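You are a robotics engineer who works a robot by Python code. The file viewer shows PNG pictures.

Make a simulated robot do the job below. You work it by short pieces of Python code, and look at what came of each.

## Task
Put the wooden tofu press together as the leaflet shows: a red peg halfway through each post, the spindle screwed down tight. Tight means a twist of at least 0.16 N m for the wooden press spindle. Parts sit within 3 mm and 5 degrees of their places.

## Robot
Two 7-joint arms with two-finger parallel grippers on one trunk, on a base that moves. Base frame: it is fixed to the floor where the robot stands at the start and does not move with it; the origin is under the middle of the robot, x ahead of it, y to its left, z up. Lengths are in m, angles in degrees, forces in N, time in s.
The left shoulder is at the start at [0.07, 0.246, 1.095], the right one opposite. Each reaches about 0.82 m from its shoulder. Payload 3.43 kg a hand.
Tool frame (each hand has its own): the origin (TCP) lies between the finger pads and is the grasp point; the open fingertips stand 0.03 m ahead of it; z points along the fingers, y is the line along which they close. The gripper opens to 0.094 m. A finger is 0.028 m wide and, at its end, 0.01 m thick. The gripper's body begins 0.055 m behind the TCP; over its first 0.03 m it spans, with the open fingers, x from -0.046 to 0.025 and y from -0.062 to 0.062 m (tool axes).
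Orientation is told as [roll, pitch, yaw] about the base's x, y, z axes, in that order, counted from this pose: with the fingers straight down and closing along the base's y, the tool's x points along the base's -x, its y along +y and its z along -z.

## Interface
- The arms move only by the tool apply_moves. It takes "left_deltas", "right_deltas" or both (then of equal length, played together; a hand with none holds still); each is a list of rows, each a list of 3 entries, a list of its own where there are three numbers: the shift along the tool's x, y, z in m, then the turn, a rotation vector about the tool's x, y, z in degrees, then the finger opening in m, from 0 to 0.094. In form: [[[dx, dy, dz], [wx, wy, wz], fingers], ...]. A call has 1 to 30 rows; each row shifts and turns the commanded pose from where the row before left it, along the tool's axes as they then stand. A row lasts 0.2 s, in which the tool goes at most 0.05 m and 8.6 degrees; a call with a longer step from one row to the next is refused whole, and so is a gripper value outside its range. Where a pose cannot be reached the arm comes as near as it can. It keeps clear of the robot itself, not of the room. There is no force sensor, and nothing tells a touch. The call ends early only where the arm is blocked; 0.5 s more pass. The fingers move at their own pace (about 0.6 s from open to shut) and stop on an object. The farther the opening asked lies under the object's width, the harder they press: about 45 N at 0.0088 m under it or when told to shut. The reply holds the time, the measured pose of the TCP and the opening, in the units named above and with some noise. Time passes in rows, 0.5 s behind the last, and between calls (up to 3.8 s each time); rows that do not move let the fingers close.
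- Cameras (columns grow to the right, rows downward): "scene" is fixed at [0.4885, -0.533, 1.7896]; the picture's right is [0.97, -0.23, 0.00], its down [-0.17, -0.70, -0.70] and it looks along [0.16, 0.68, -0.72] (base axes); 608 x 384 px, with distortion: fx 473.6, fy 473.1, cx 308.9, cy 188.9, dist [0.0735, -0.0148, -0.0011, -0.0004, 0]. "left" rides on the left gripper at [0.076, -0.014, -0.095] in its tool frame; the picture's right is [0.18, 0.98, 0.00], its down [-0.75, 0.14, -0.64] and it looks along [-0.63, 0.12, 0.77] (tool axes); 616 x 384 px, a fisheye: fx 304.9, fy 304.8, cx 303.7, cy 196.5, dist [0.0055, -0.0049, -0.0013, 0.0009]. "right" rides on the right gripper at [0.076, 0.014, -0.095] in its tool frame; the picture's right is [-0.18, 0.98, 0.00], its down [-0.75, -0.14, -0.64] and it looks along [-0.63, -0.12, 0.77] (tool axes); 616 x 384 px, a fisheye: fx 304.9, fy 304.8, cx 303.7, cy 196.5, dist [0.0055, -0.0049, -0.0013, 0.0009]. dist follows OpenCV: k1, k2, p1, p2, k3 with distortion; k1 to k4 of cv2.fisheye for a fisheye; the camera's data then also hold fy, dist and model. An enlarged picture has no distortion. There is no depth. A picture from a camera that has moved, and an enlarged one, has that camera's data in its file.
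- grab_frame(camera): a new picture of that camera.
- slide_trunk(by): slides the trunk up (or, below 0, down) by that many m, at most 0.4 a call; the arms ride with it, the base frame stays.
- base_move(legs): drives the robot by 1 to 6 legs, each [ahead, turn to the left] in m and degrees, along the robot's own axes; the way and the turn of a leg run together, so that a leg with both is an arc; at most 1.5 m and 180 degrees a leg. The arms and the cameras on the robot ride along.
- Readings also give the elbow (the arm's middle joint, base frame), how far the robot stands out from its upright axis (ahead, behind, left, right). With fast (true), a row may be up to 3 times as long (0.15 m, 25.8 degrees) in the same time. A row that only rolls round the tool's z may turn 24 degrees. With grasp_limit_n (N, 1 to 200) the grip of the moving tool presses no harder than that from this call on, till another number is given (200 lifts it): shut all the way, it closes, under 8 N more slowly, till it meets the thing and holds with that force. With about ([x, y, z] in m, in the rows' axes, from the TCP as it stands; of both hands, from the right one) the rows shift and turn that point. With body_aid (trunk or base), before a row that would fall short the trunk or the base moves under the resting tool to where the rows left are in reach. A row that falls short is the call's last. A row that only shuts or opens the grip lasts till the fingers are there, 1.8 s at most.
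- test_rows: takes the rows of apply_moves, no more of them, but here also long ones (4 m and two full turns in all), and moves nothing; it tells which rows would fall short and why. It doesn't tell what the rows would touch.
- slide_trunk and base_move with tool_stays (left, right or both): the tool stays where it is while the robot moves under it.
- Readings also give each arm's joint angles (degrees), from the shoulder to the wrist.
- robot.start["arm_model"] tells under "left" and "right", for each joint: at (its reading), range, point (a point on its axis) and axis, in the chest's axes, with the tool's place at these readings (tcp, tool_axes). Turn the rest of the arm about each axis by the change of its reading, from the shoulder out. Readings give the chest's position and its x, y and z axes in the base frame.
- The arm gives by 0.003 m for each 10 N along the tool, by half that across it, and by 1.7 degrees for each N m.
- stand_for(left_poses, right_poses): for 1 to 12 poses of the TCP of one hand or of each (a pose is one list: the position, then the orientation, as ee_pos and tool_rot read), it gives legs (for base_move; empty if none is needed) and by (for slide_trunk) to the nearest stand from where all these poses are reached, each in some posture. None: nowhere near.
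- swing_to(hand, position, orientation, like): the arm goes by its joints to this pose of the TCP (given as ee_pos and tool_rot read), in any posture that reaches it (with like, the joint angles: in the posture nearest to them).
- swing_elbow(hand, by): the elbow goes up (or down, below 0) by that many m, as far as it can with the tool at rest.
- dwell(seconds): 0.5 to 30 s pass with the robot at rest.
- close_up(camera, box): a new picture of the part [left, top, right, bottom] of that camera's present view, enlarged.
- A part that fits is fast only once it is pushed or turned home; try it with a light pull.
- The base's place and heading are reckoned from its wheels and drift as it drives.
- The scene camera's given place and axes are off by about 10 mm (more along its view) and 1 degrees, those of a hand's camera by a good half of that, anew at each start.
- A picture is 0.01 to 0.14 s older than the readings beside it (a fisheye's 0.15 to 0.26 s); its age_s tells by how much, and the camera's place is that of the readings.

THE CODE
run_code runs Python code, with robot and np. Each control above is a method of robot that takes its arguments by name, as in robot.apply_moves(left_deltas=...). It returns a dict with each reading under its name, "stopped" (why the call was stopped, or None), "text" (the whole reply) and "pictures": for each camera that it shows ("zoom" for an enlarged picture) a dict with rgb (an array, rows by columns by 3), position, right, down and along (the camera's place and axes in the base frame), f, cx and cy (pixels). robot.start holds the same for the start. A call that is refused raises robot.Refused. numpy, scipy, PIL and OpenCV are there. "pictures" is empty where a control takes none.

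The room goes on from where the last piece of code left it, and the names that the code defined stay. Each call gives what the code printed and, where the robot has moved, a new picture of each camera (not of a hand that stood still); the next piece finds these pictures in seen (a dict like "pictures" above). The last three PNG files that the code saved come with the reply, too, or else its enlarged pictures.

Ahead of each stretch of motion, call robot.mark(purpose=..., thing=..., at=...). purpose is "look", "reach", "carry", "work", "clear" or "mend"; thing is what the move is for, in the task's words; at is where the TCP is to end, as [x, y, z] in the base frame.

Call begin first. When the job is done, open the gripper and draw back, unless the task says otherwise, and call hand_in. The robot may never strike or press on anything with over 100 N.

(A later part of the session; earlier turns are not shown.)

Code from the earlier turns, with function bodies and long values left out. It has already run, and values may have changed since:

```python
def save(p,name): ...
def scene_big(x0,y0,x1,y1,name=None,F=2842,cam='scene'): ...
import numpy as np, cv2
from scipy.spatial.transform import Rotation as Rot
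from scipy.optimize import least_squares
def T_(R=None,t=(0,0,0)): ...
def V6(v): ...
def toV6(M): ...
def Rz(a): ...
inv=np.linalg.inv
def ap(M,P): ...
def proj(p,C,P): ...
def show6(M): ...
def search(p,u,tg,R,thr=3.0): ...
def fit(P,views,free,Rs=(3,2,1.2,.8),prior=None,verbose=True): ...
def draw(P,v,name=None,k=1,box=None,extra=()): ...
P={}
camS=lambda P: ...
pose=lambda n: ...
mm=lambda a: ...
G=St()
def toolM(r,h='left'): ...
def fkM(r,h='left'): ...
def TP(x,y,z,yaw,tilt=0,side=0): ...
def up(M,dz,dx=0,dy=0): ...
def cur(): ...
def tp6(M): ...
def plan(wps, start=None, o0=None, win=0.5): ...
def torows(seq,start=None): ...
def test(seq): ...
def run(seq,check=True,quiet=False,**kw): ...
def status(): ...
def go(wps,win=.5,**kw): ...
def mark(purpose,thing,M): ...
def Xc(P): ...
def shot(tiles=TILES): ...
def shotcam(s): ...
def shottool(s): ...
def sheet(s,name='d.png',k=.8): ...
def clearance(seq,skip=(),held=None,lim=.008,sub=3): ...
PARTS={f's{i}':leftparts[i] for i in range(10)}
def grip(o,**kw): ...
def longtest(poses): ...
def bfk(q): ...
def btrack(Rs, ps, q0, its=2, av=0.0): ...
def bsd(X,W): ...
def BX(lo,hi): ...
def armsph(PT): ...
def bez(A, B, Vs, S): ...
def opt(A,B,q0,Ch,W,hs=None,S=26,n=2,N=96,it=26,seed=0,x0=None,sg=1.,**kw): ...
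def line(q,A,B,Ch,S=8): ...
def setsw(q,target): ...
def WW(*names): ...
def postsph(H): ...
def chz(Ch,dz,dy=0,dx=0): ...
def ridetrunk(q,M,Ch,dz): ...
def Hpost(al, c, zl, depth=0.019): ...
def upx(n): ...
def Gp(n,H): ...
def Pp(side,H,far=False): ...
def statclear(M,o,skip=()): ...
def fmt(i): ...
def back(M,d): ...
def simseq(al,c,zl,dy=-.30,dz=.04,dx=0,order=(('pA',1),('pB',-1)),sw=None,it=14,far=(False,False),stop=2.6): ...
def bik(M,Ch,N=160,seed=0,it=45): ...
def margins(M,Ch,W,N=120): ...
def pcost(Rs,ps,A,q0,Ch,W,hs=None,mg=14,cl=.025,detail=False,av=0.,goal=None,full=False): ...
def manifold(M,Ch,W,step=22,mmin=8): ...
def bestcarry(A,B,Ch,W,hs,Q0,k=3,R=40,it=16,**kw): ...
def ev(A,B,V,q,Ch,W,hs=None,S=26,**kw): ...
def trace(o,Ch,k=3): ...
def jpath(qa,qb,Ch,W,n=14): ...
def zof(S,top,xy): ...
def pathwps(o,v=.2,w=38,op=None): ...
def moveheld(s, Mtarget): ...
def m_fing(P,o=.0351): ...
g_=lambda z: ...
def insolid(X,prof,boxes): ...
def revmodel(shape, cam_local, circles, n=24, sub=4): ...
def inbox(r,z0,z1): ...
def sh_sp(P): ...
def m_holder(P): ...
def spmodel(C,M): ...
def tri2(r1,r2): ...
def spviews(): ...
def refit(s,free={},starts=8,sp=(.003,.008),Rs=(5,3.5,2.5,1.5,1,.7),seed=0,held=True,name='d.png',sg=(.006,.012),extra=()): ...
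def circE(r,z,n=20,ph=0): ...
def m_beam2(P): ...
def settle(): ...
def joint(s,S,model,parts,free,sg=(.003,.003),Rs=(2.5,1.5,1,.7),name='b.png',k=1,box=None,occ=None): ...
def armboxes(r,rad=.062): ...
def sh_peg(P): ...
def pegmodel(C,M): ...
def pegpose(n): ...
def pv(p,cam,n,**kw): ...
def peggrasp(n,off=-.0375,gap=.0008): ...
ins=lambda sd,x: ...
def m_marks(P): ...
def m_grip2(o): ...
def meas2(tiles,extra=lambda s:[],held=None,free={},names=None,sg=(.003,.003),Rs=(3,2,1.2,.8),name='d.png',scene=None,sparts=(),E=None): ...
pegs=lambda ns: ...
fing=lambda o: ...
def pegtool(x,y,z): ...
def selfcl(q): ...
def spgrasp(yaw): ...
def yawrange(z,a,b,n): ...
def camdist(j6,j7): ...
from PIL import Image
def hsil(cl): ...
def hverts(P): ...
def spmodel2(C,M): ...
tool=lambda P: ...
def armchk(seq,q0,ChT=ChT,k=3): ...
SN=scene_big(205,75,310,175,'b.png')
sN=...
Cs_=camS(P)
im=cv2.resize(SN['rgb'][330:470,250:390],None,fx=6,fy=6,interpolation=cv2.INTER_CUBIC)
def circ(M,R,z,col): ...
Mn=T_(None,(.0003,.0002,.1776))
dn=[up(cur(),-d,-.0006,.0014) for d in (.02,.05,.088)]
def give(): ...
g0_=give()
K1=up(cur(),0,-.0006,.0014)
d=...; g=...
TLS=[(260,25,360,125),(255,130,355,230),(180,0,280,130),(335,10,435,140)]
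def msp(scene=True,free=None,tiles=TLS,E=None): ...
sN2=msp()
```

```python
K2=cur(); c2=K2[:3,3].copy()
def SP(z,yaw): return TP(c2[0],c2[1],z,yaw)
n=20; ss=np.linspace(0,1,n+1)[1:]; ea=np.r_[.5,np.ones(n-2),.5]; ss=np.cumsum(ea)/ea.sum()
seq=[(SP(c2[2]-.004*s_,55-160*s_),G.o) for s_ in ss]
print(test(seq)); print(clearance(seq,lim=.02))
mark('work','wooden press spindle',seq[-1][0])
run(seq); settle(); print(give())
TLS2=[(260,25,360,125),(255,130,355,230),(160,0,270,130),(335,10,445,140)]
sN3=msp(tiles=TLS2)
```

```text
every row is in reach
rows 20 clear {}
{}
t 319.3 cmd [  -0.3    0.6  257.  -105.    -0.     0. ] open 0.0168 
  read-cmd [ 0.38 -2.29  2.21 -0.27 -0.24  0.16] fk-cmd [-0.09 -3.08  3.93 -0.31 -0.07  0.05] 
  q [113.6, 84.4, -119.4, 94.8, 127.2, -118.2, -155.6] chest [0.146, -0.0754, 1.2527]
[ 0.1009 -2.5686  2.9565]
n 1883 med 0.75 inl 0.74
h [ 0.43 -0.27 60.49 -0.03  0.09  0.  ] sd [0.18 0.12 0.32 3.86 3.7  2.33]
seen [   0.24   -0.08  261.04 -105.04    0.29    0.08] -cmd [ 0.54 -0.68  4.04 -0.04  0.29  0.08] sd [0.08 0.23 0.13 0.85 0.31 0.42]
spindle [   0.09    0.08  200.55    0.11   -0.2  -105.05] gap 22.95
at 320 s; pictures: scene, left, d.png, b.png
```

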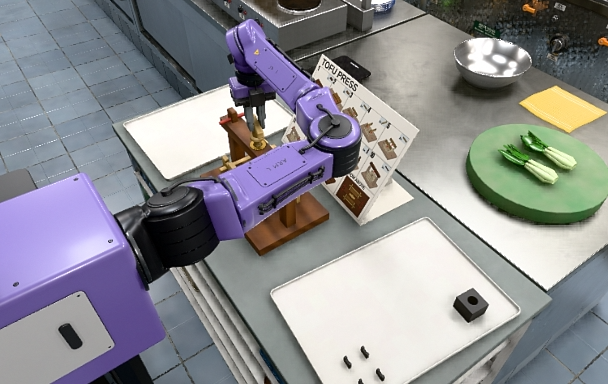

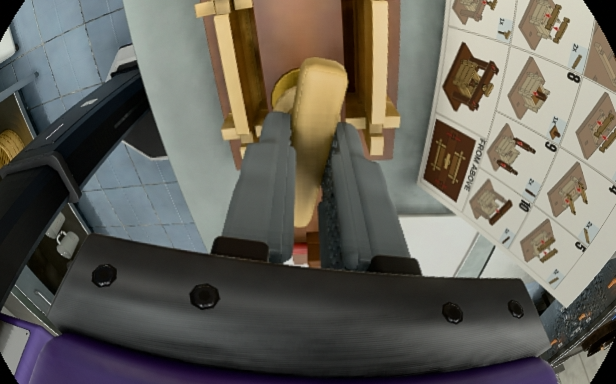

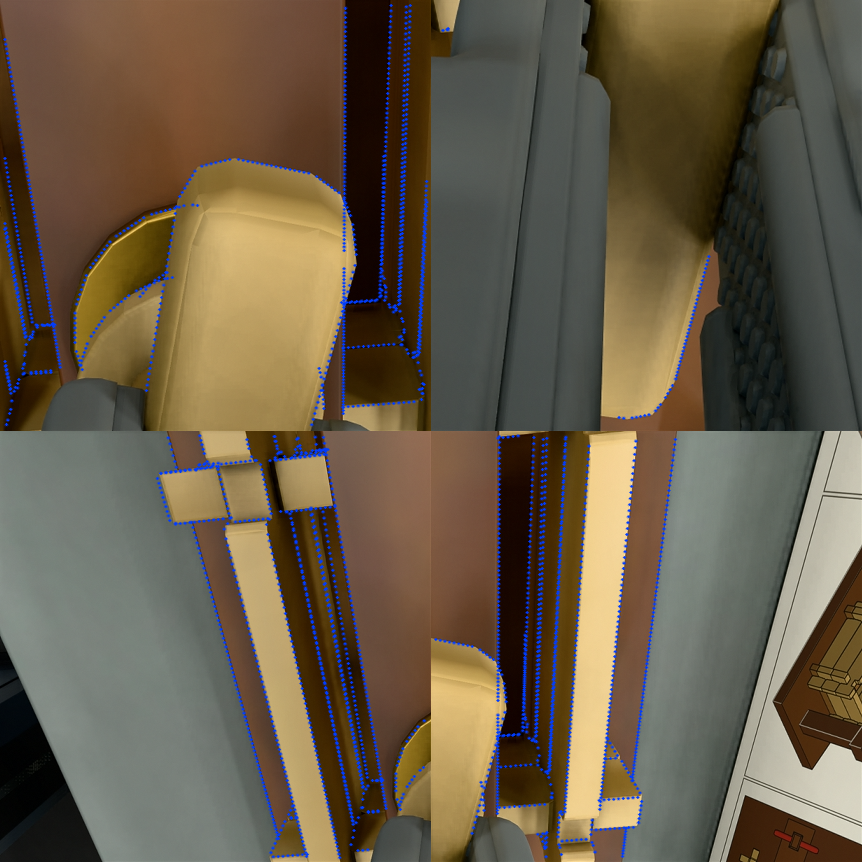

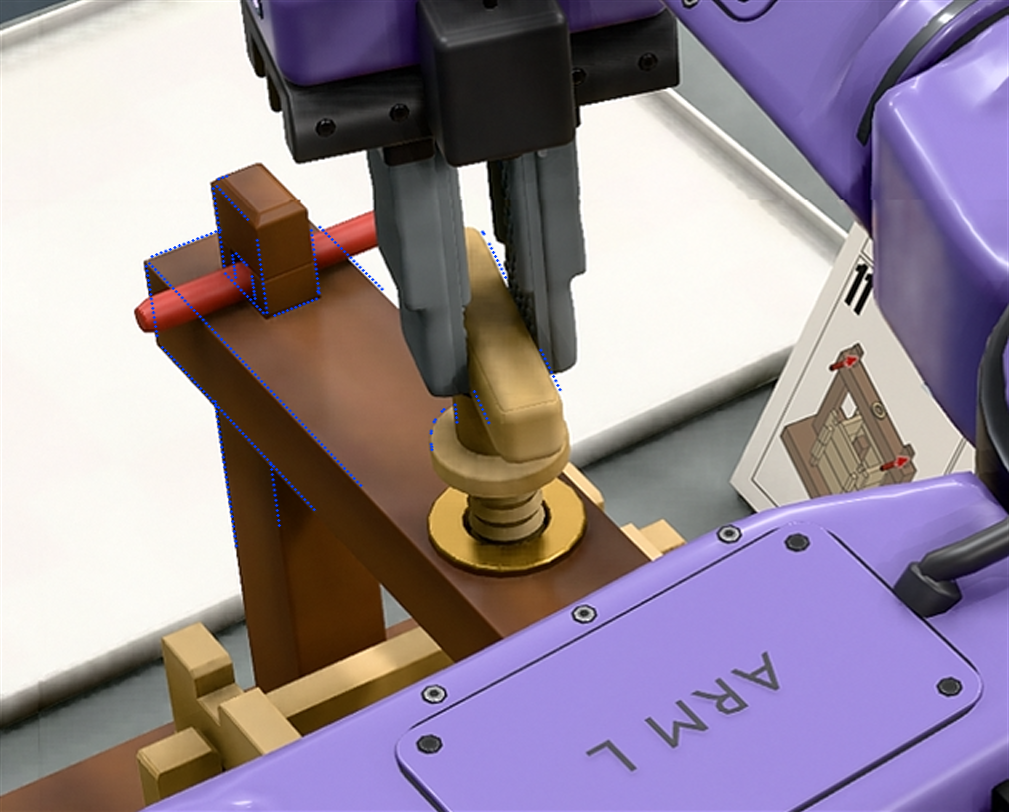

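```python
def nutfit(S_):
    # nut ring only, in the scene view: shift in picture-right and picture-down (mm)
    Cc=camS(P); t=np.linspace(0,2*np.pi,72,endpoint=False); out=[]
    X=np.c_[.0204*np.cos(t)+.0003,.0204*np.sin(t)+.0002,np.full(72,.1776)]
    u=proj(S_,Cc,X); tg=np.roll(u,-1,0)-np.roll(u,1,0); tg/=np.linalg.norm(tg,axis=1)[:,None]
    ok,m_,n_,w=search(S_,u,tg,4); c=u.mean(0); sel=ok&(u[:,1]>c[1]-12)
    A=np.c_[n_[sel],np.ones(sel.sum())][:,:2]; b=((m_-u)*n_).sum(1)[sel]
    x=least_squares(lambda x:A@x-b,[0,0],loss='soft_l1',f_scale=.5).x
    return x/S_['f']*np.linalg.norm(Cc[:3,3]-[0,0,.1776])*1000
for s_ in (sN,sN2,sN3): print(nutfit(s_['vs']['p']).round(2))
print(camS(P)[:3,:3].round(2))
BM0=P['BM'].copy()
for s_ in (sN,sN2,sN3):
    P['BM']=BM0.copy(); kk=s_['key']
    v2=dict(s_['vs']); v2['parts']=[PARTS['BM']]; v2['occ']=lambda P:[(T_(None,(0,0,.18)),np.array([((-.017,-.017,.002),(.017,.017,.2))]))]
    sd,O=fit(P,s_['views'],{'BM':[.001]*3+[.005]*3,kk:[.003]*3+[.004]*3},Rs=(1.5,1,.8),prior={kk:np.zeros(6)}); print(show6(V6(P['BM'])),(sd['BM']*1000).round(2),tp6(shottool(s_)))
P['BM']=BM0.copy()
a_,b_=sN2['vs']['p']['rgb'],sN3['vs']['p']['rgb']; save(np.hstack([cv2.resize(x[80:420,60:420],None,fx=2,fy=2,interpolation=cv2.INTER_CUBIC) for x in (a_,b_)]),'a.png')
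```

```text
[0.25 0.16]
[-0.18 -0.8 ]
[-0.25  0.66]
[[ 0.82 -0.41  0.41]
 [-0.58 -0.58  0.57]
 [ 0.01 -0.7  -0.71]]
n 2035 med 0.52 inl 0.83
[  0.57  -0.14 145.51  -0.54   0.1  -89.94] [0.07 0.19 0.37 3.76 3.69 1.  ] [  1.26  -1.2  328.19  54.95   0.09   0.12]
n 1590 med 0.42 inl 0.87
[  0.77   1.29 145.07  -0.7    0.   -90.04] [0.08 0.2  0.33 3.82 3.71 1.32] [  0.94   0.92 263.95  54.91   0.32   0.16]
n 1715 med 0.53 inl 0.8
[  0.29  -1.06 145.81  -0.05   0.1  -90.05] [0.15 0.23 0.31 4.83 4.77 1.79] [   0.24   -1.47  261.26 -105.11   -0.09   -0.01]
at 320 s; pictures: a.png
```

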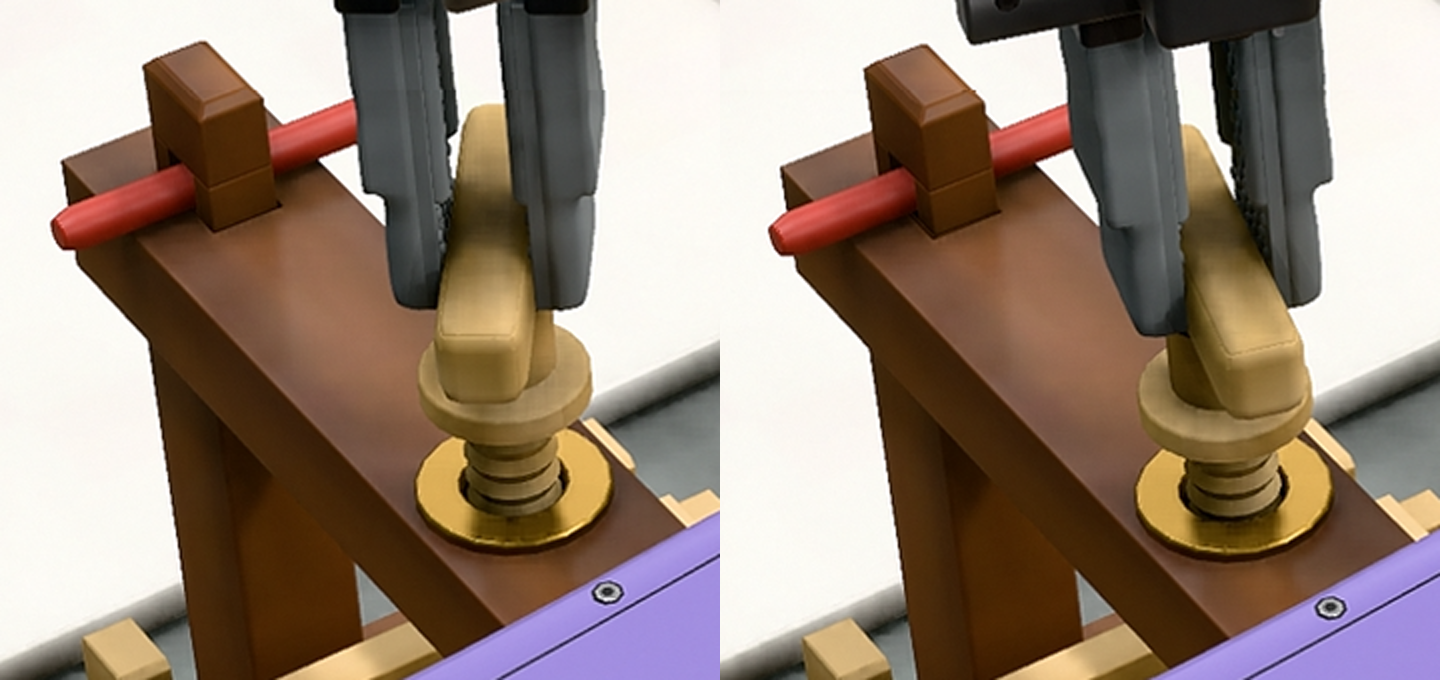

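```python
def runrows(seq,**kw):
    rows=[[[round(a,7) for a in r_[0]],[round(a,5) for a in r_[1]],r_[2]] for r_ in torows(seq)]
    r=robot.apply_moves(left_deltas=rows,**kw); G.r=r
    if r['stopped']:
        print(r['text']); G.K=toolM(r); raise RuntimeError('stopped: '+str(r['stopped']))
    G.K=inv(G.ST)@seq[-1][0]; G.o=seq[-1][1]; G.log.append((G.stand,G.K.copy(),{k:v for k,v in r.items() if k!='pictures'})); return r
EA=np.array([12,22,24,24,24,24,24,17,9.]); EA=np.cumsum(EA)/EA.sum()*(1-1e-6)
def roll(M,a,o,dz=0,ea=EA): return [(up(T_(Rot.from_euler('z',a*s_,degrees=True).as_matrix()@M[:3,:3],M[:3,3]),dz*s_),o) for s_ in ea]
K=cur(); seq=[(K,.094)]+roll(K,180,.094,.002); print(test(seq), clearance(seq,lim=.015))
mark('work','wooden press spindle',seq[-1][0])
try: runrows(seq); HELIX=True
except robot.Refused as e:
    print('refused',e); HELIX=False
    seq=[(K,.094)]+roll(K,180,.094); seq.append((up(seq[-1][0],.002),.094)); runrows(seq)
settle(); status()
```

```text
rows 10 clear {}
every row is in reach {}
t 323.3 cmd [ -0.3   0.6 259.   75.   -0.    0. ] open 0.094 
  read-cmd [-1.09 -2.5   0.41  0.25  0.14 -0.14] fk-cmd [ 0.29 -2.15  1.75  0.32  0.18 -0.07] 
  q [116.3, 84.0, -121.8, 94.9, 125.8, -116.8, 23.6] chest [0.1465, -0.0752, 1.2524]
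at 323 s; pictures: scene, left
```

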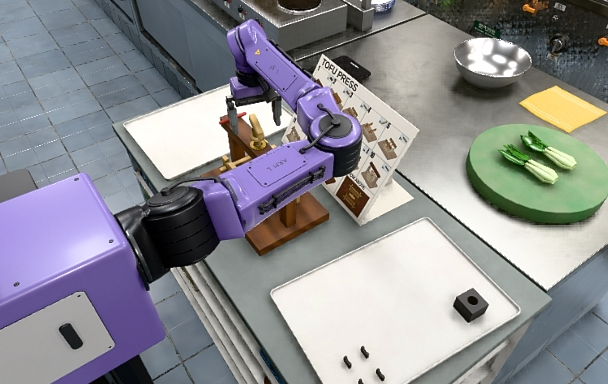

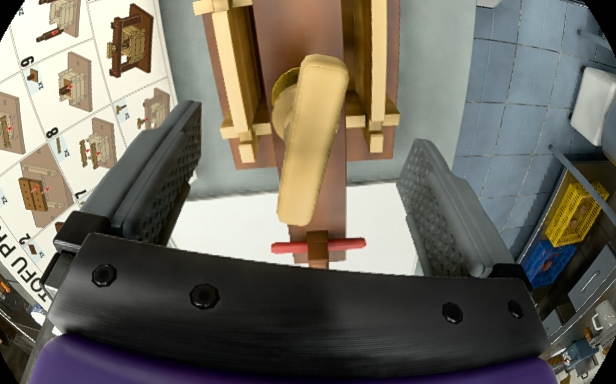

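```python
print(HELIX)
def mfree(yaw,z,tiles=[(260,25,360,125),(255,130,355,230),(180,0,280,170),(335,10,435,170),(255,205,385,275)],bm=True):
    P['sp']=toV6(T_(Rz(yaw) if Rz(90).shape==(3,3) and abs(Rz(90)[0,0])<1e-6 else Rot.from_euler('z',yaw,degrees=True).as_matrix(),(.0003,.0002,z)))
    s=shot(tiles); cam=shotcam(s); k=s['key']; P[k]=toV6(inv(s['C0'])@G.E@cur()@Xc(P)); tool=lambda P:cam(P)@inv(Xc(P)); pr={'sp':P['sp'].copy(),'BM':BM0.copy(),k:np.zeros(6)}
    P['BM']=BM0.copy()
    for it in range(2):
        parts=[PARTS[n] for n in PARTS if n!='ho']+[(spmodel2(cam(P),V6(P['sp'])),pose('sp'))]
        s['views']=[dict(p=p,cam=cam,parts=parts,occ=lambda P:[(tool(P),m_grip2(s['o']))],step=8) for p in s['ps']]
        sd,O=fit(P,s['views'],{k:[.003]*3+[.004]*3,'sp':[.0015,.0015,.002,.005,.005,.05],'BM':[.001,.001,.0003,.003,.003,.005]},Rs=(4,3,2,1.2) if it==0 else (1.2,.8),prior=pr,verbose=it==1)
    Mt=shottool(s); G.E=Mt@inv(cur()); s['part']=V6(P['sp']); s['BM']=P['BM'].copy()
    print('seen',tp6(Mt),'-cmd',(tp6(Mt)-tp6(cur())).round(2)); print('spindle',show6(s['part']),'gap',round(P['sp'][2]*1000-177.6,2),'beam',show6(V6(P['BM'])))
    sheet(s,'d.png',.6); return s
sF=mfree(75,.2006); S_=scene_big(205,90,310,175,'b.png'); print(nutfit(S_))
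```

```text
True
n 2289 med 0.43 inl 0.87
seen [  0.64   1.01 260.72  74.94   0.24   0.27] -cmd [ 0.94  0.41  1.72 -0.06  0.24  0.27]
spindle [  0.2   -0.65 200.76   0.05  -0.05  75.11] gap 23.16 beam [  0.32   0.17 145.75  -0.04   0.14 -89.7 ]
[-0.2044  0.3455]
at 323 s; pictures: d.png, b.png
```

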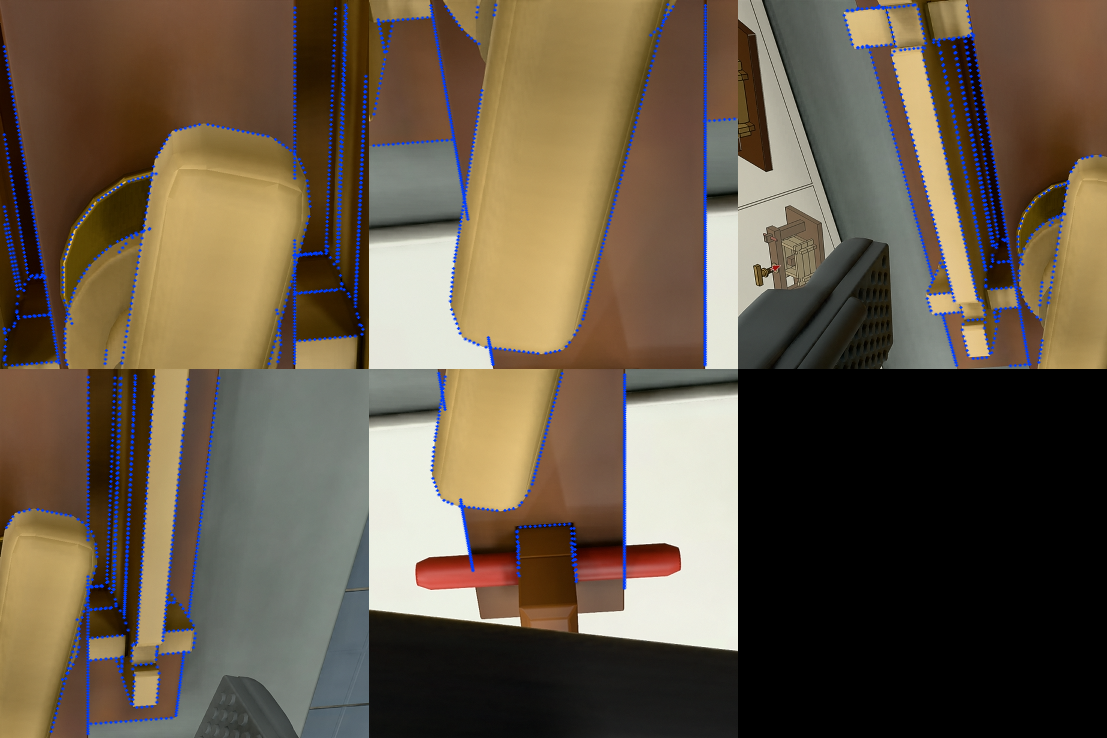

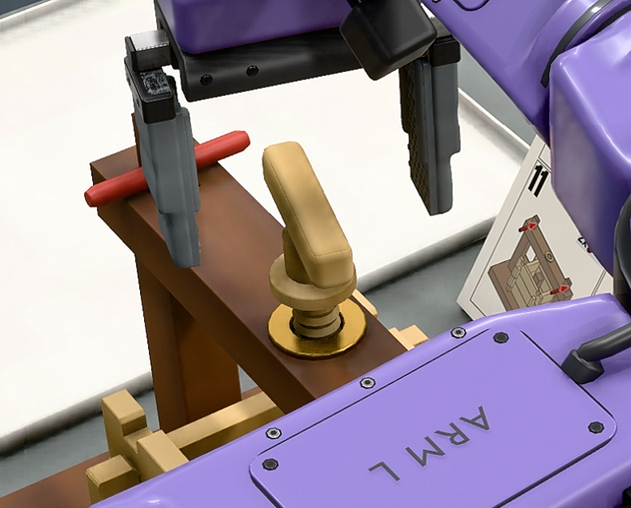

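```python
K=cur(); seq=[(K,0.)]+roll(K,-180,0.,-.0036); print(test(seq))
mark('work','wooden press spindle',seq[-1][0])
runrows(seq,grasp_limit_n=15); settle(); status()
sN4=msp(scene=False,tiles=TLS2,free={'h':[.002,.001,.002,.01,.005,.05],'BM':[.001,.001,.0003,.003,.003,.005]}); print(show6(V6(P['BM'])))
```

```text
every row is in reach
t 331.5 cmd [  -0.3    0.6  255.4 -105.    -0.     0. ] open 0.0173 
  read-cmd [-0.83 -1.21  2.41 -0.05 -0.19  0.16] fk-cmd [-0.63 -0.9   1.57 -0.09 -0.02  0.22] 
  q [106.4, 84.6, -111.9, 95.1, 127.5, -117.5, -156.0] chest [0.1459, -0.0739, 1.2546]
n 1710 med 0.53 inl 0.79
h [ 1.65 -0.3  60.25 -0.05  0.04 -0.16] sd [0.19 0.12 0.33 3.85 3.83 2.34]
seen [   0.26   -1.56  258.19 -104.99   -0.39   -0.12] -cmd [ 0.56 -2.16  2.79  0.01 -0.39 -0.12] sd [0.16 0.31 0.16 1.14 0.48 0.48]
spindle [   0.39    0.53  197.96   -0.07    0.42 -104.82] gap 20.36
[  0.39   0.11 145.77  -0.03   0.14 -90.1 ]
at 332 s; pictures: scene, left, d.png
```

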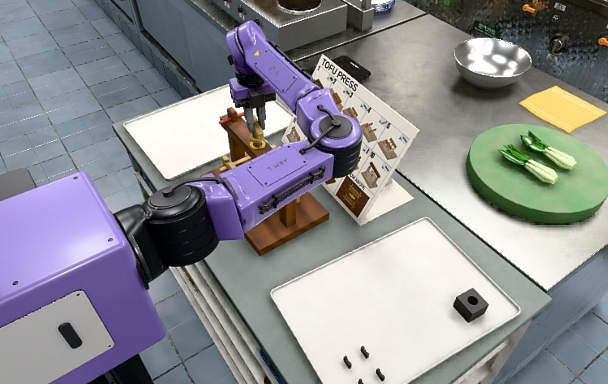

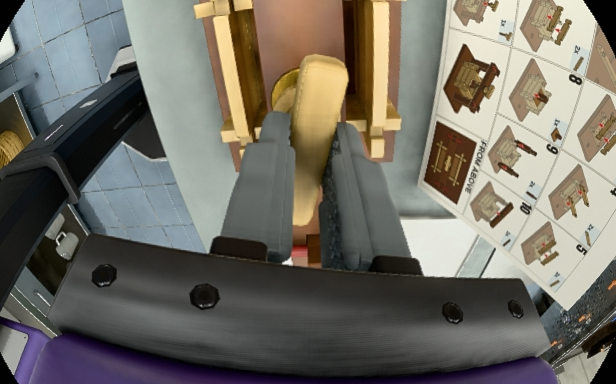

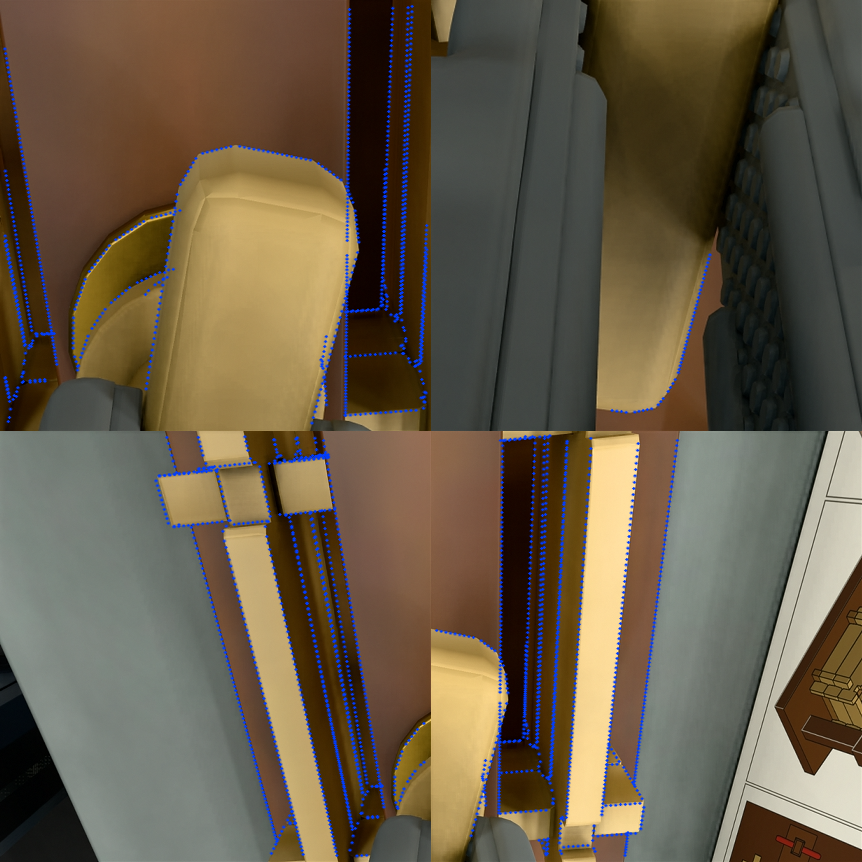

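```python
def cycle(a=180,feed=.0036,rise=.0008,F=15):
    K=cur(); seq=[(K,.094)]+roll(K,180,.094,rise); K=seq[-1][0]; seq+=[(K,0.)]+roll(K,-a,0.,-feed)
    t=test(seq)
    if 'every row is in reach' not in t: raise RuntimeError(t)
    mark('work','wooden press spindle',seq[-1][0]); r=runrows(seq,grasp_limit_n=F)
    print('t',r['clock'],'cmd',tp6(cur())[:4],'open',r['left_opening'],'give',give().round(2),'q',r['left_joint angles']); return r
for i in range(4):
    r=cycle()
    if abs(r['left_opening']-.0173)>.0006 or not .5<give()[2]<4.5: break
settle()
HF={'h':[.002,.001,.002,.01,.005,.05],'BM':[.001,.001,.0003,.003,.003,.005]}
P['BM']=BM0.copy(); sN5=msp(scene=False,tiles=TLS2,free=HF); print(show6(V6(P['BM']))); S_=scene_big(205,90,310,175,'b.png'); print(nutfit(S_))
```

```text
t 341.7 cmd [  -0.3    0.6  252.6 -105. ] open 0.0173 give [-1.1  -1.77  3.65] q [107.2, 84.7, -112.4, 95.1, 127.2, -117.0, -156.4]
t 351.8 cmd [  -0.3    0.6  249.8 -105. ] open 0.0173 give [ 0.09 -2.65  1.73] q [106.9, 84.6, -111.8, 94.9, 126.7, -116.3, -156.4]
t 361.9 cmd [  -0.3    0.6  247.  -105. ] open 0.0173 give [-0.29 -3.14  1.84] q [106.8, 84.5, -111.4, 95.1, 126.5, -115.9, -156.8]
t 372.2 cmd [  -0.3    0.6  244.2 -105. ] open 0.0174 give [-1.   -3.3   2.73] q [99.1, 84.7, -103.3, 95.1, 127.4, -115.8, -157.0]
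n 1644 med 0.46 inl 0.81
h [ 1.75 -0.25 61.5  -0.11  0.14 -0.18] sd [0.2  0.12 0.33 3.72 3.84 2.35]
seen [   0.46   -1.32  247.26 -104.99   -0.24   -0.1 ] -cmd [ 0.76 -1.92  3.06  0.01 -0.24 -0.1 ] sd [0.16 0.31 0.16 1.19 0.48 0.5 ]
spindle [   0.63    0.71  185.77    0.01    0.37 -104.81] gap 8.17
[  0.57   0.12 145.38  -0.04   0.07 -90.33]
[-0.7174 -0.0239]
at 373 s; pictures: scene, left, d.png, b.png
```

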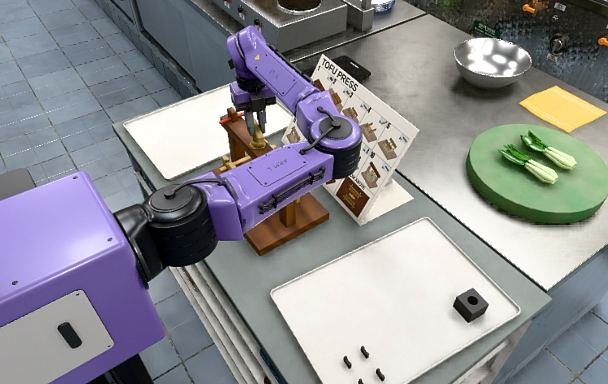

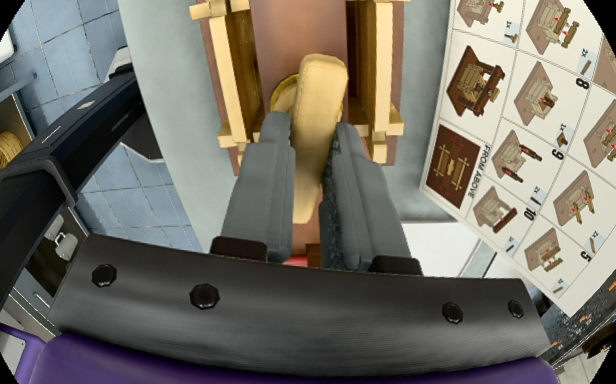

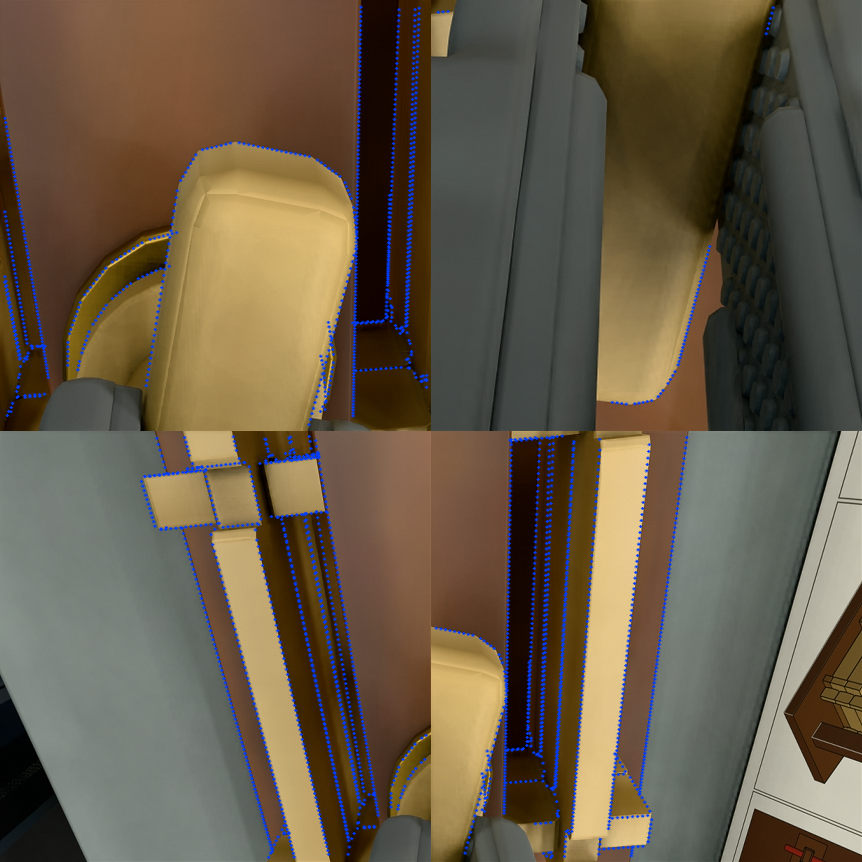

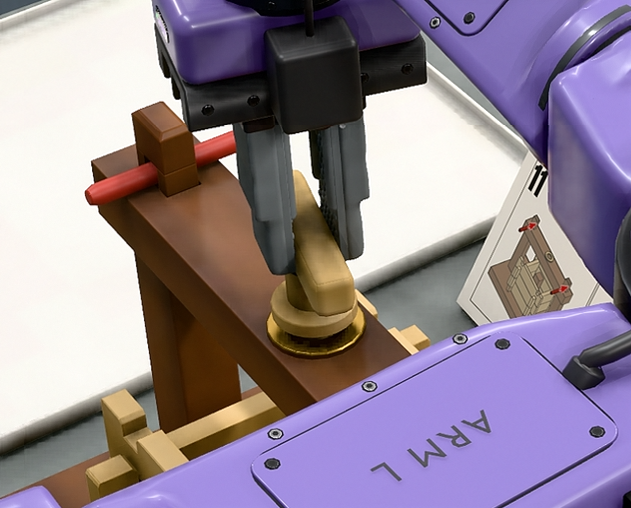

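```python
r=cycle(rise=-.0004)
if abs(r['left_opening']-.0173)<.0006:
    settle(); P['BM']=BM0.copy(); P['h'][2]=.0605; sN6=msp(scene=False,tiles=TLS2,free=HF); print(show6(V6(P['BM'])))
    if sN6['part'][2,3]>.182 and abs(np.degrees(sN6['H'][1,0]))<.6:
        r=cycle(a=180,rise=.0006,F=15) if sN6['part'][2,3]>.1835 else cycle(a=155,feed=.0032,rise=.0006)
        settle(); P['BM']=BM0.copy(); sN7=msp(scene=False,tiles=TLS2,free=HF); print(show6(V6(P['BM'])))
S_=scene_big(205,90,310,175,'b.png'); print(nutfit(S_))
```

```text
t 382.9 cmd [  -0.3    0.6  240.2 -105. ] open 0.0173 give [-1.45 -2.66  2.29] q [92.5, 84.9, -96.6, 95.1, 127.9, -115.5, -157.2]
n 1612 med 0.43 inl 0.83
h [ 1.63 -0.31 60.21 -0.05  0.13 -0.22] sd [0.2  0.12 0.33 3.73 3.83 2.33]
seen [   0.92   -0.42  243.13 -105.13   -0.22   -0.14] -cmd [ 1.22 -1.02  2.93 -0.13 -0.22 -0.14] sd [0.15 0.32 0.16 1.24 0.48 0.5 ]
spindle [   0.97    1.49  182.93   -0.09    0.35 -104.91] gap 5.33
[  0.91   0.8  145.44  -0.05   0.07 -90.34]
t 393.6 cmd [ -0.3   0.6 237.6 -80. ] open 0.0173 give [-0.35 -2.09  2.72] q [88.8, 84.8, -92.2, 95.2, 127.7, -114.4, -132.7]
n 1386 med 0.51 inl 0.79
h [ 1.88 -0.18 60.25 -0.21  0.06 -0.18] sd [0.19 0.12 0.33 3.73 3.8  2.38]
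seen [  0.7   -0.48 239.81 -79.97  -0.51   0.07] -cmd [ 1.   -1.08  2.21  0.03 -0.51  0.07] sd [0.19 0.31 0.17 1.23 0.6  0.54]
spindle [  0.17   1.89 179.59   0.28   0.58 -79.79] gap 1.99
[ -0.08   1.03 145.5    0.01   0.09 -90.23]
[-0.6641 -0.3677]
at 394 s; pictures: scene, left, d.png, b.png
```

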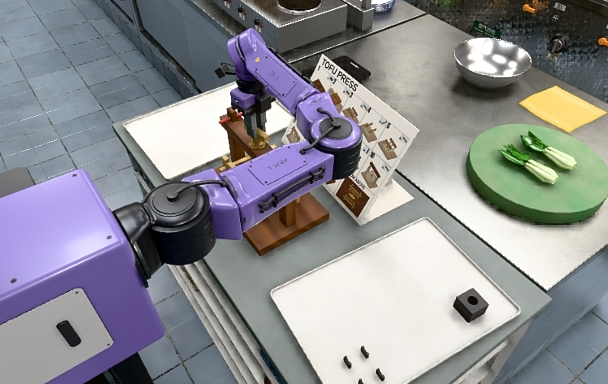

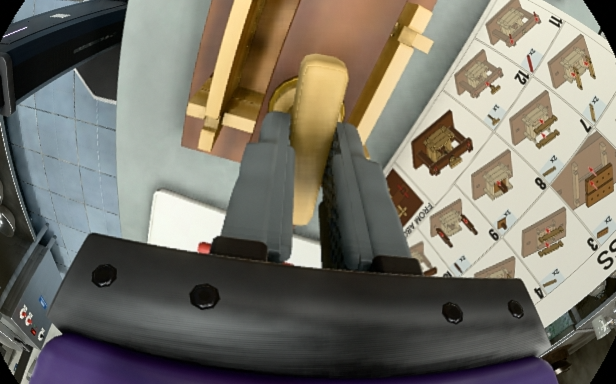

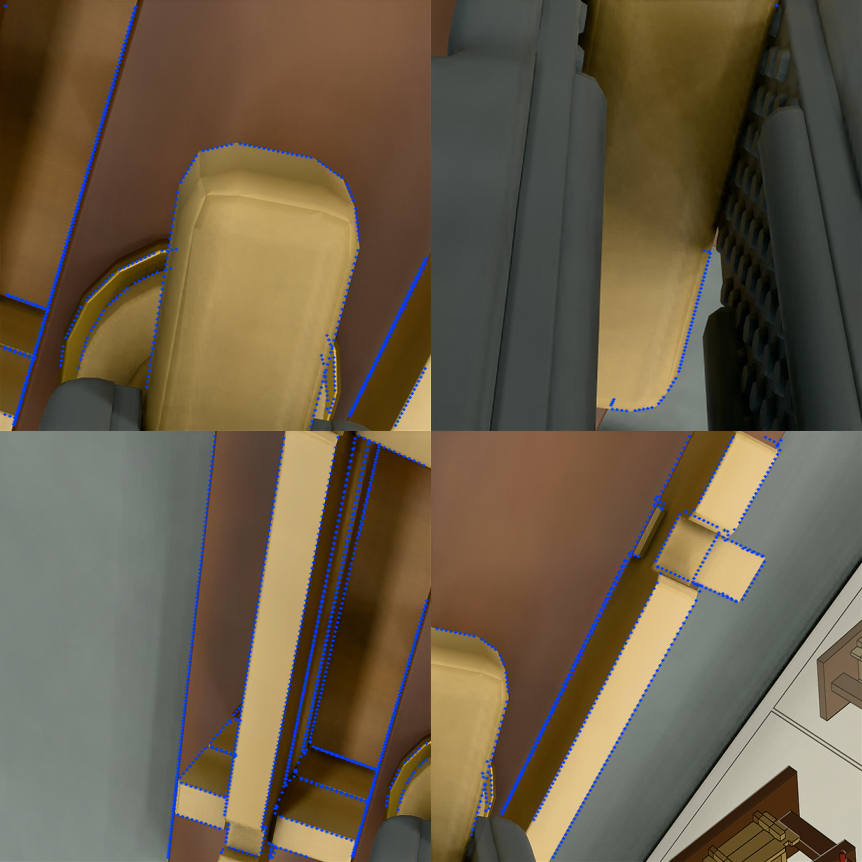

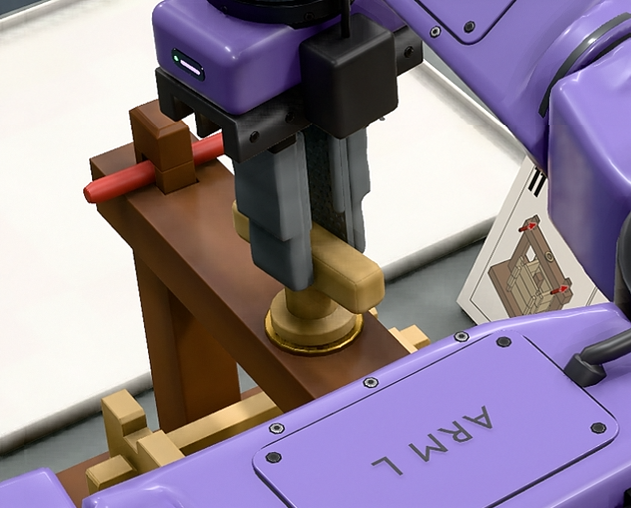

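```python
def twist():
    r=G.r; return np.array([np.degrees(G.ST[:3,:3]@Rot.from_matrix(M[:3,:3]@G.K[:3,:3].T).as_rotvec())[2] for M in (toolM(r),fkM(r))])
print('elbow',mm(ap(G.ST,G.r['left_elbow'])))
K=cur(); seq=[(K,.094)]+roll(K,180,.094,.0004); K=seq[-1][0]; seq+=[(K,0.)]
e3=np.array([.3,.7,1.]); st_=roll(K,-50,0.,-.0014,e3); seq+=[(up(M_,0,0,-.0006*s_),o_) for (M_,o_),s_ in zip(st_,e3)]
print(test(seq),clearance(seq,lim=.012)); mark('work','wooden press spindle',seq[-1][0])
r=runrows(seq,grasp_limit_n=15); print(tp6(cur())[:4],r['left_opening'],twist().round(2),give().round(2))
n=0
while r['left_opening']<.0177 and twist().mean()<.35 and n<10:
    r=runrows(roll(cur(),-14,0.,-.00022,[1.])); n+=1; print(tp6(cur())[:4],r['left_opening'],twist().round(2),give().round(2),r['left_joint angles'][6])
settle(); status()
P['BM']=BM0.copy(); sN8=msp(scene=False,tiles=TLS2,free=HF); print(show6(V6(P['BM'])))
S_=scene_big(205,90,310,175,'b.png'); print(nutfit(S_))
```

```text
elbow [ -26.7 -334.5  409.7]
rows 14 clear {}
every row is in reach {}
[ -0.3  -0.  236.6  50. ] 0.0181 [0.96 1.08] [-0.71 -2.51  3.23]
t 403.5 cmd [ -0.3  -0.  236.6  50.   -0.    0. ] open 0.0181 
  read-cmd [-0.27 -3.16  2.41  0.17 -0.27  0.96] fk-cmd [-1.3  -2.13  3.91  0.19 -0.25  1.03] 
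  q [90.1, 84.5, -93.3, 95.7, 127.4, -113.8, -2.3] chest [0.1458, -0.0764, 1.2606]
n 1409 med 0.44 inl 0.84
h [ 1.49 -0.36 60.45  0.06  0.07 -2.02] sd [0.2  0.12 0.3  3.74 3.88 2.51]
seen [  0.08   0.55 240.44  50.88   0.5    0.08] -cmd [0.38 0.55 3.84 0.88 0.5  0.08] sd [0.19 0.26 0.15 1.02 0.59 0.44]
spindle [ -0.31  -0.37 179.98  -0.    -0.44  52.9 ] gap 2.38
[ -0.1    0.31 145.17  -0.2    0.14 -91.57]
[-0.8025 -0.136 ]
at 404 s; pictures: scene, left, d.png, b.png
```

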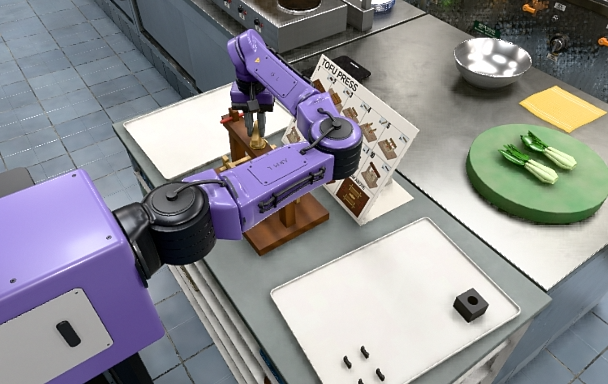

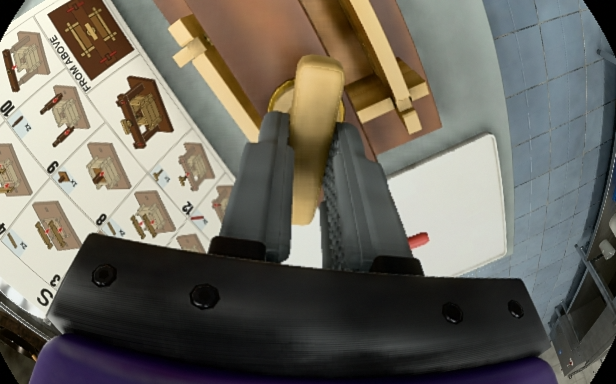

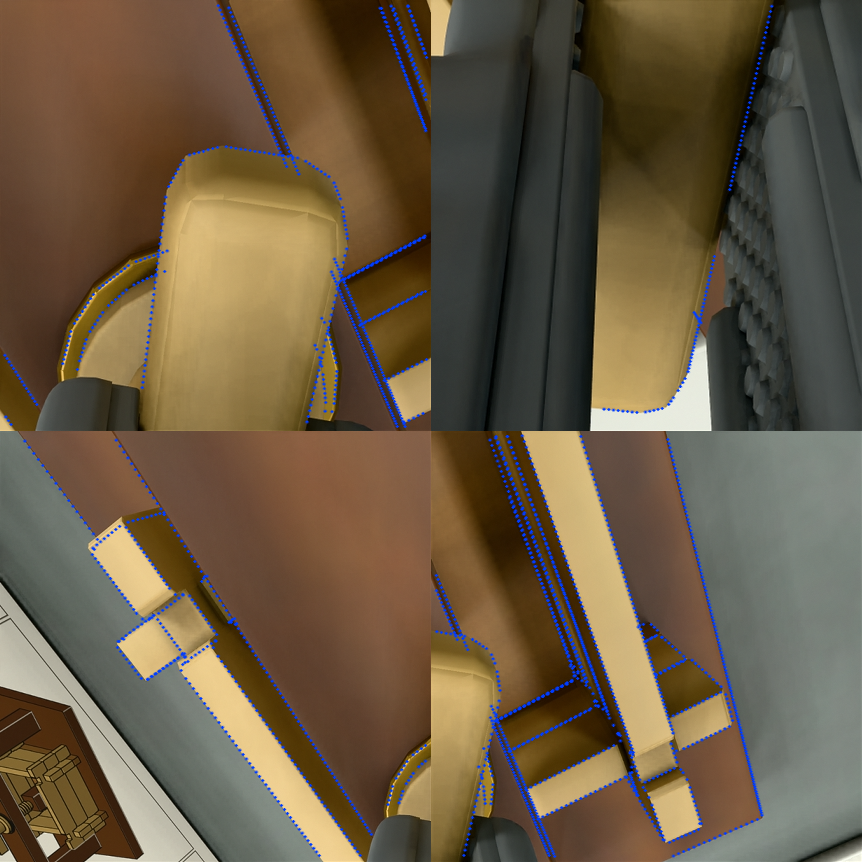

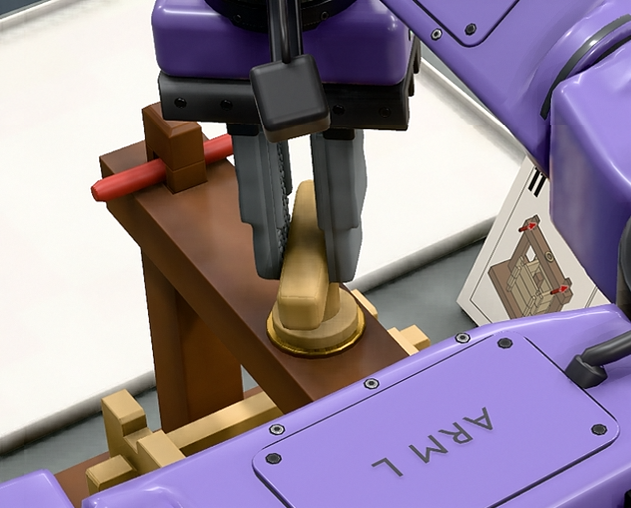

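```python
mark('clear','wooden press spindle',cur())
grip(.05); settle(); status()
sF2=mfree(53,.1795,tiles=[(260,25,360,125),(255,130,355,230),(170,0,280,170),(335,10,445,170),(330,170,440,270)])
S_=scene_big(205,90,310,175,'b.png'); print(nutfit(S_))
```

```text
grip 0.0502 None t 404.1
t 404.6 cmd [ -0.3  -0.  236.6  50.   -0.    0. ] open 0.0502 
  read-cmd [-0.75 -2.45  2.21  0.17 -0.27 -0.04] fk-cmd [-0.57 -2.01  2.89  0.28 -0.27 -0.02] 
  q [90.1, 84.4, -93.2, 95.8, 127.3, -113.5, -3.5] chest [0.1463, -0.0759, 1.2606]
n 1798 med 0.48 inl 0.86
seen [  0.08   1.   239.13  49.89   0.43   0.01] -cmd [ 0.38  1.    2.53 -0.11  0.43  0.01]
spindle [ -0.09  -0.05 179.15   0.05  -0.16  54.78] gap 1.55 beam [  0.13   0.81 145.11  -0.44   0.13 -90.1 ]
[-0.3963  0.287 ]
at 405 s; pictures: scene, left, d.png, b.png
```

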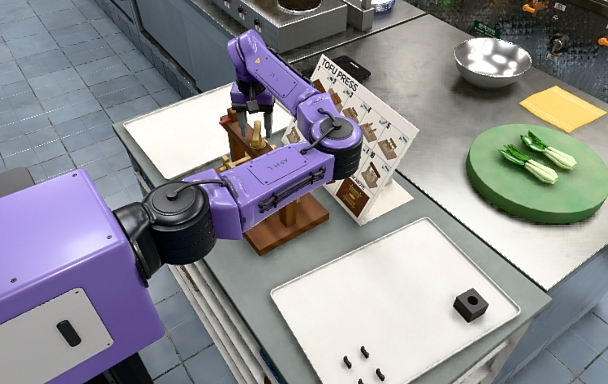

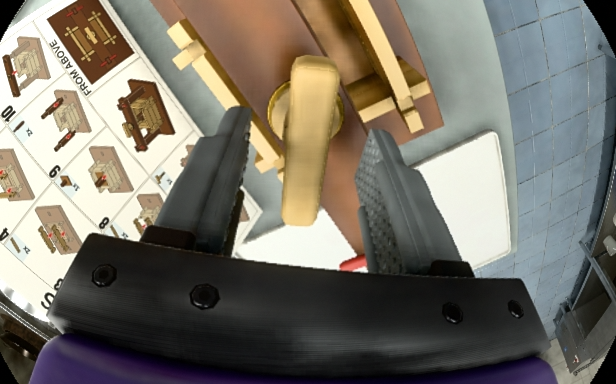

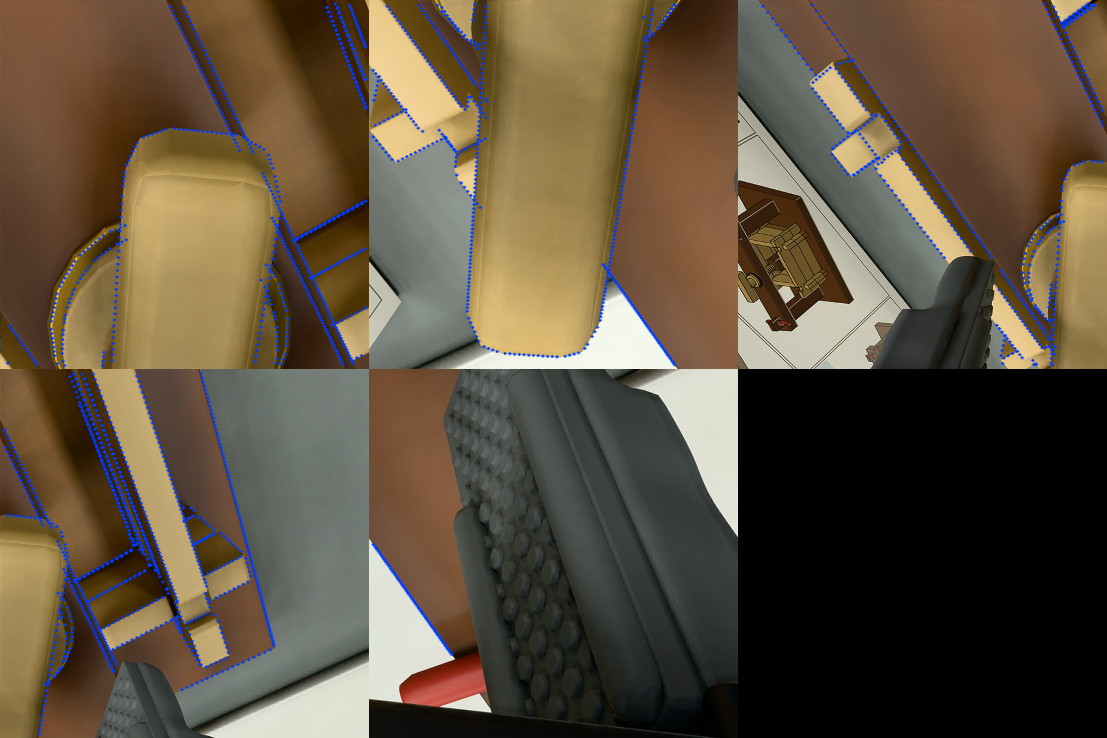

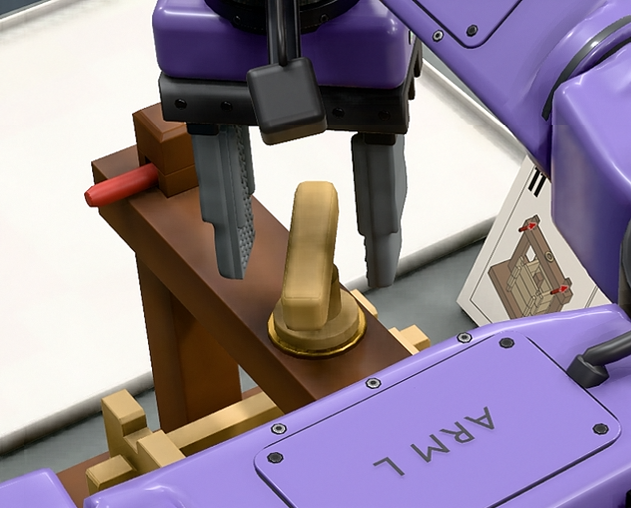

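```python
K=cur(); endP=TP(.11,-.40,.33,68)
seq=plan([(up(K,.05),None,.12),(TP(.045,-.12,.33,56),None,.25),(endP,None,.25)],win=.5)
print(len(seq),test(seq)); print(clearance(seq,lim=.03))
for M_,o_ in seq[:5]: print(tp6(M_)[:4])
mark('clear','wooden press spindle',endP)
run(seq); settle()
SE=scene_big(195,90,340,260,'b.png')
r=robot.grab_frame(camera='left'); Image.fromarray(r['pictures']['left']['rgb']).resize((1232,768),Image.LANCZOS).save('a.png')
```

```text
14 every row is in reach
rows 14 clear {}
{}
[ -0.3   -0.   241.23  50.  ]
[ -0.3   -0.   254.18  50.  ]
[  1.55  -4.9  273.92  50.24]
[  8.97 -24.56 292.38  51.23]
[ 22.   -59.08 307.97  52.95]
t 407.8 cmd [ 110. -400.  330.   68.   -0.    0.] open 0.0502 
  read-cmd [ 0.05 -2.04  0.01  0.35  0.07  0.36] fk-cmd [ 0.83 -2.96  0.2   0.43  0.11  0.37] 
  q [96.8, 25.9, -106.2, 100.5, 126.1, -127.0, 74.6] chest [0.1475, -0.0761, 1.2608]
at 408 s; pictures: scene, left, b.png, a.png
```

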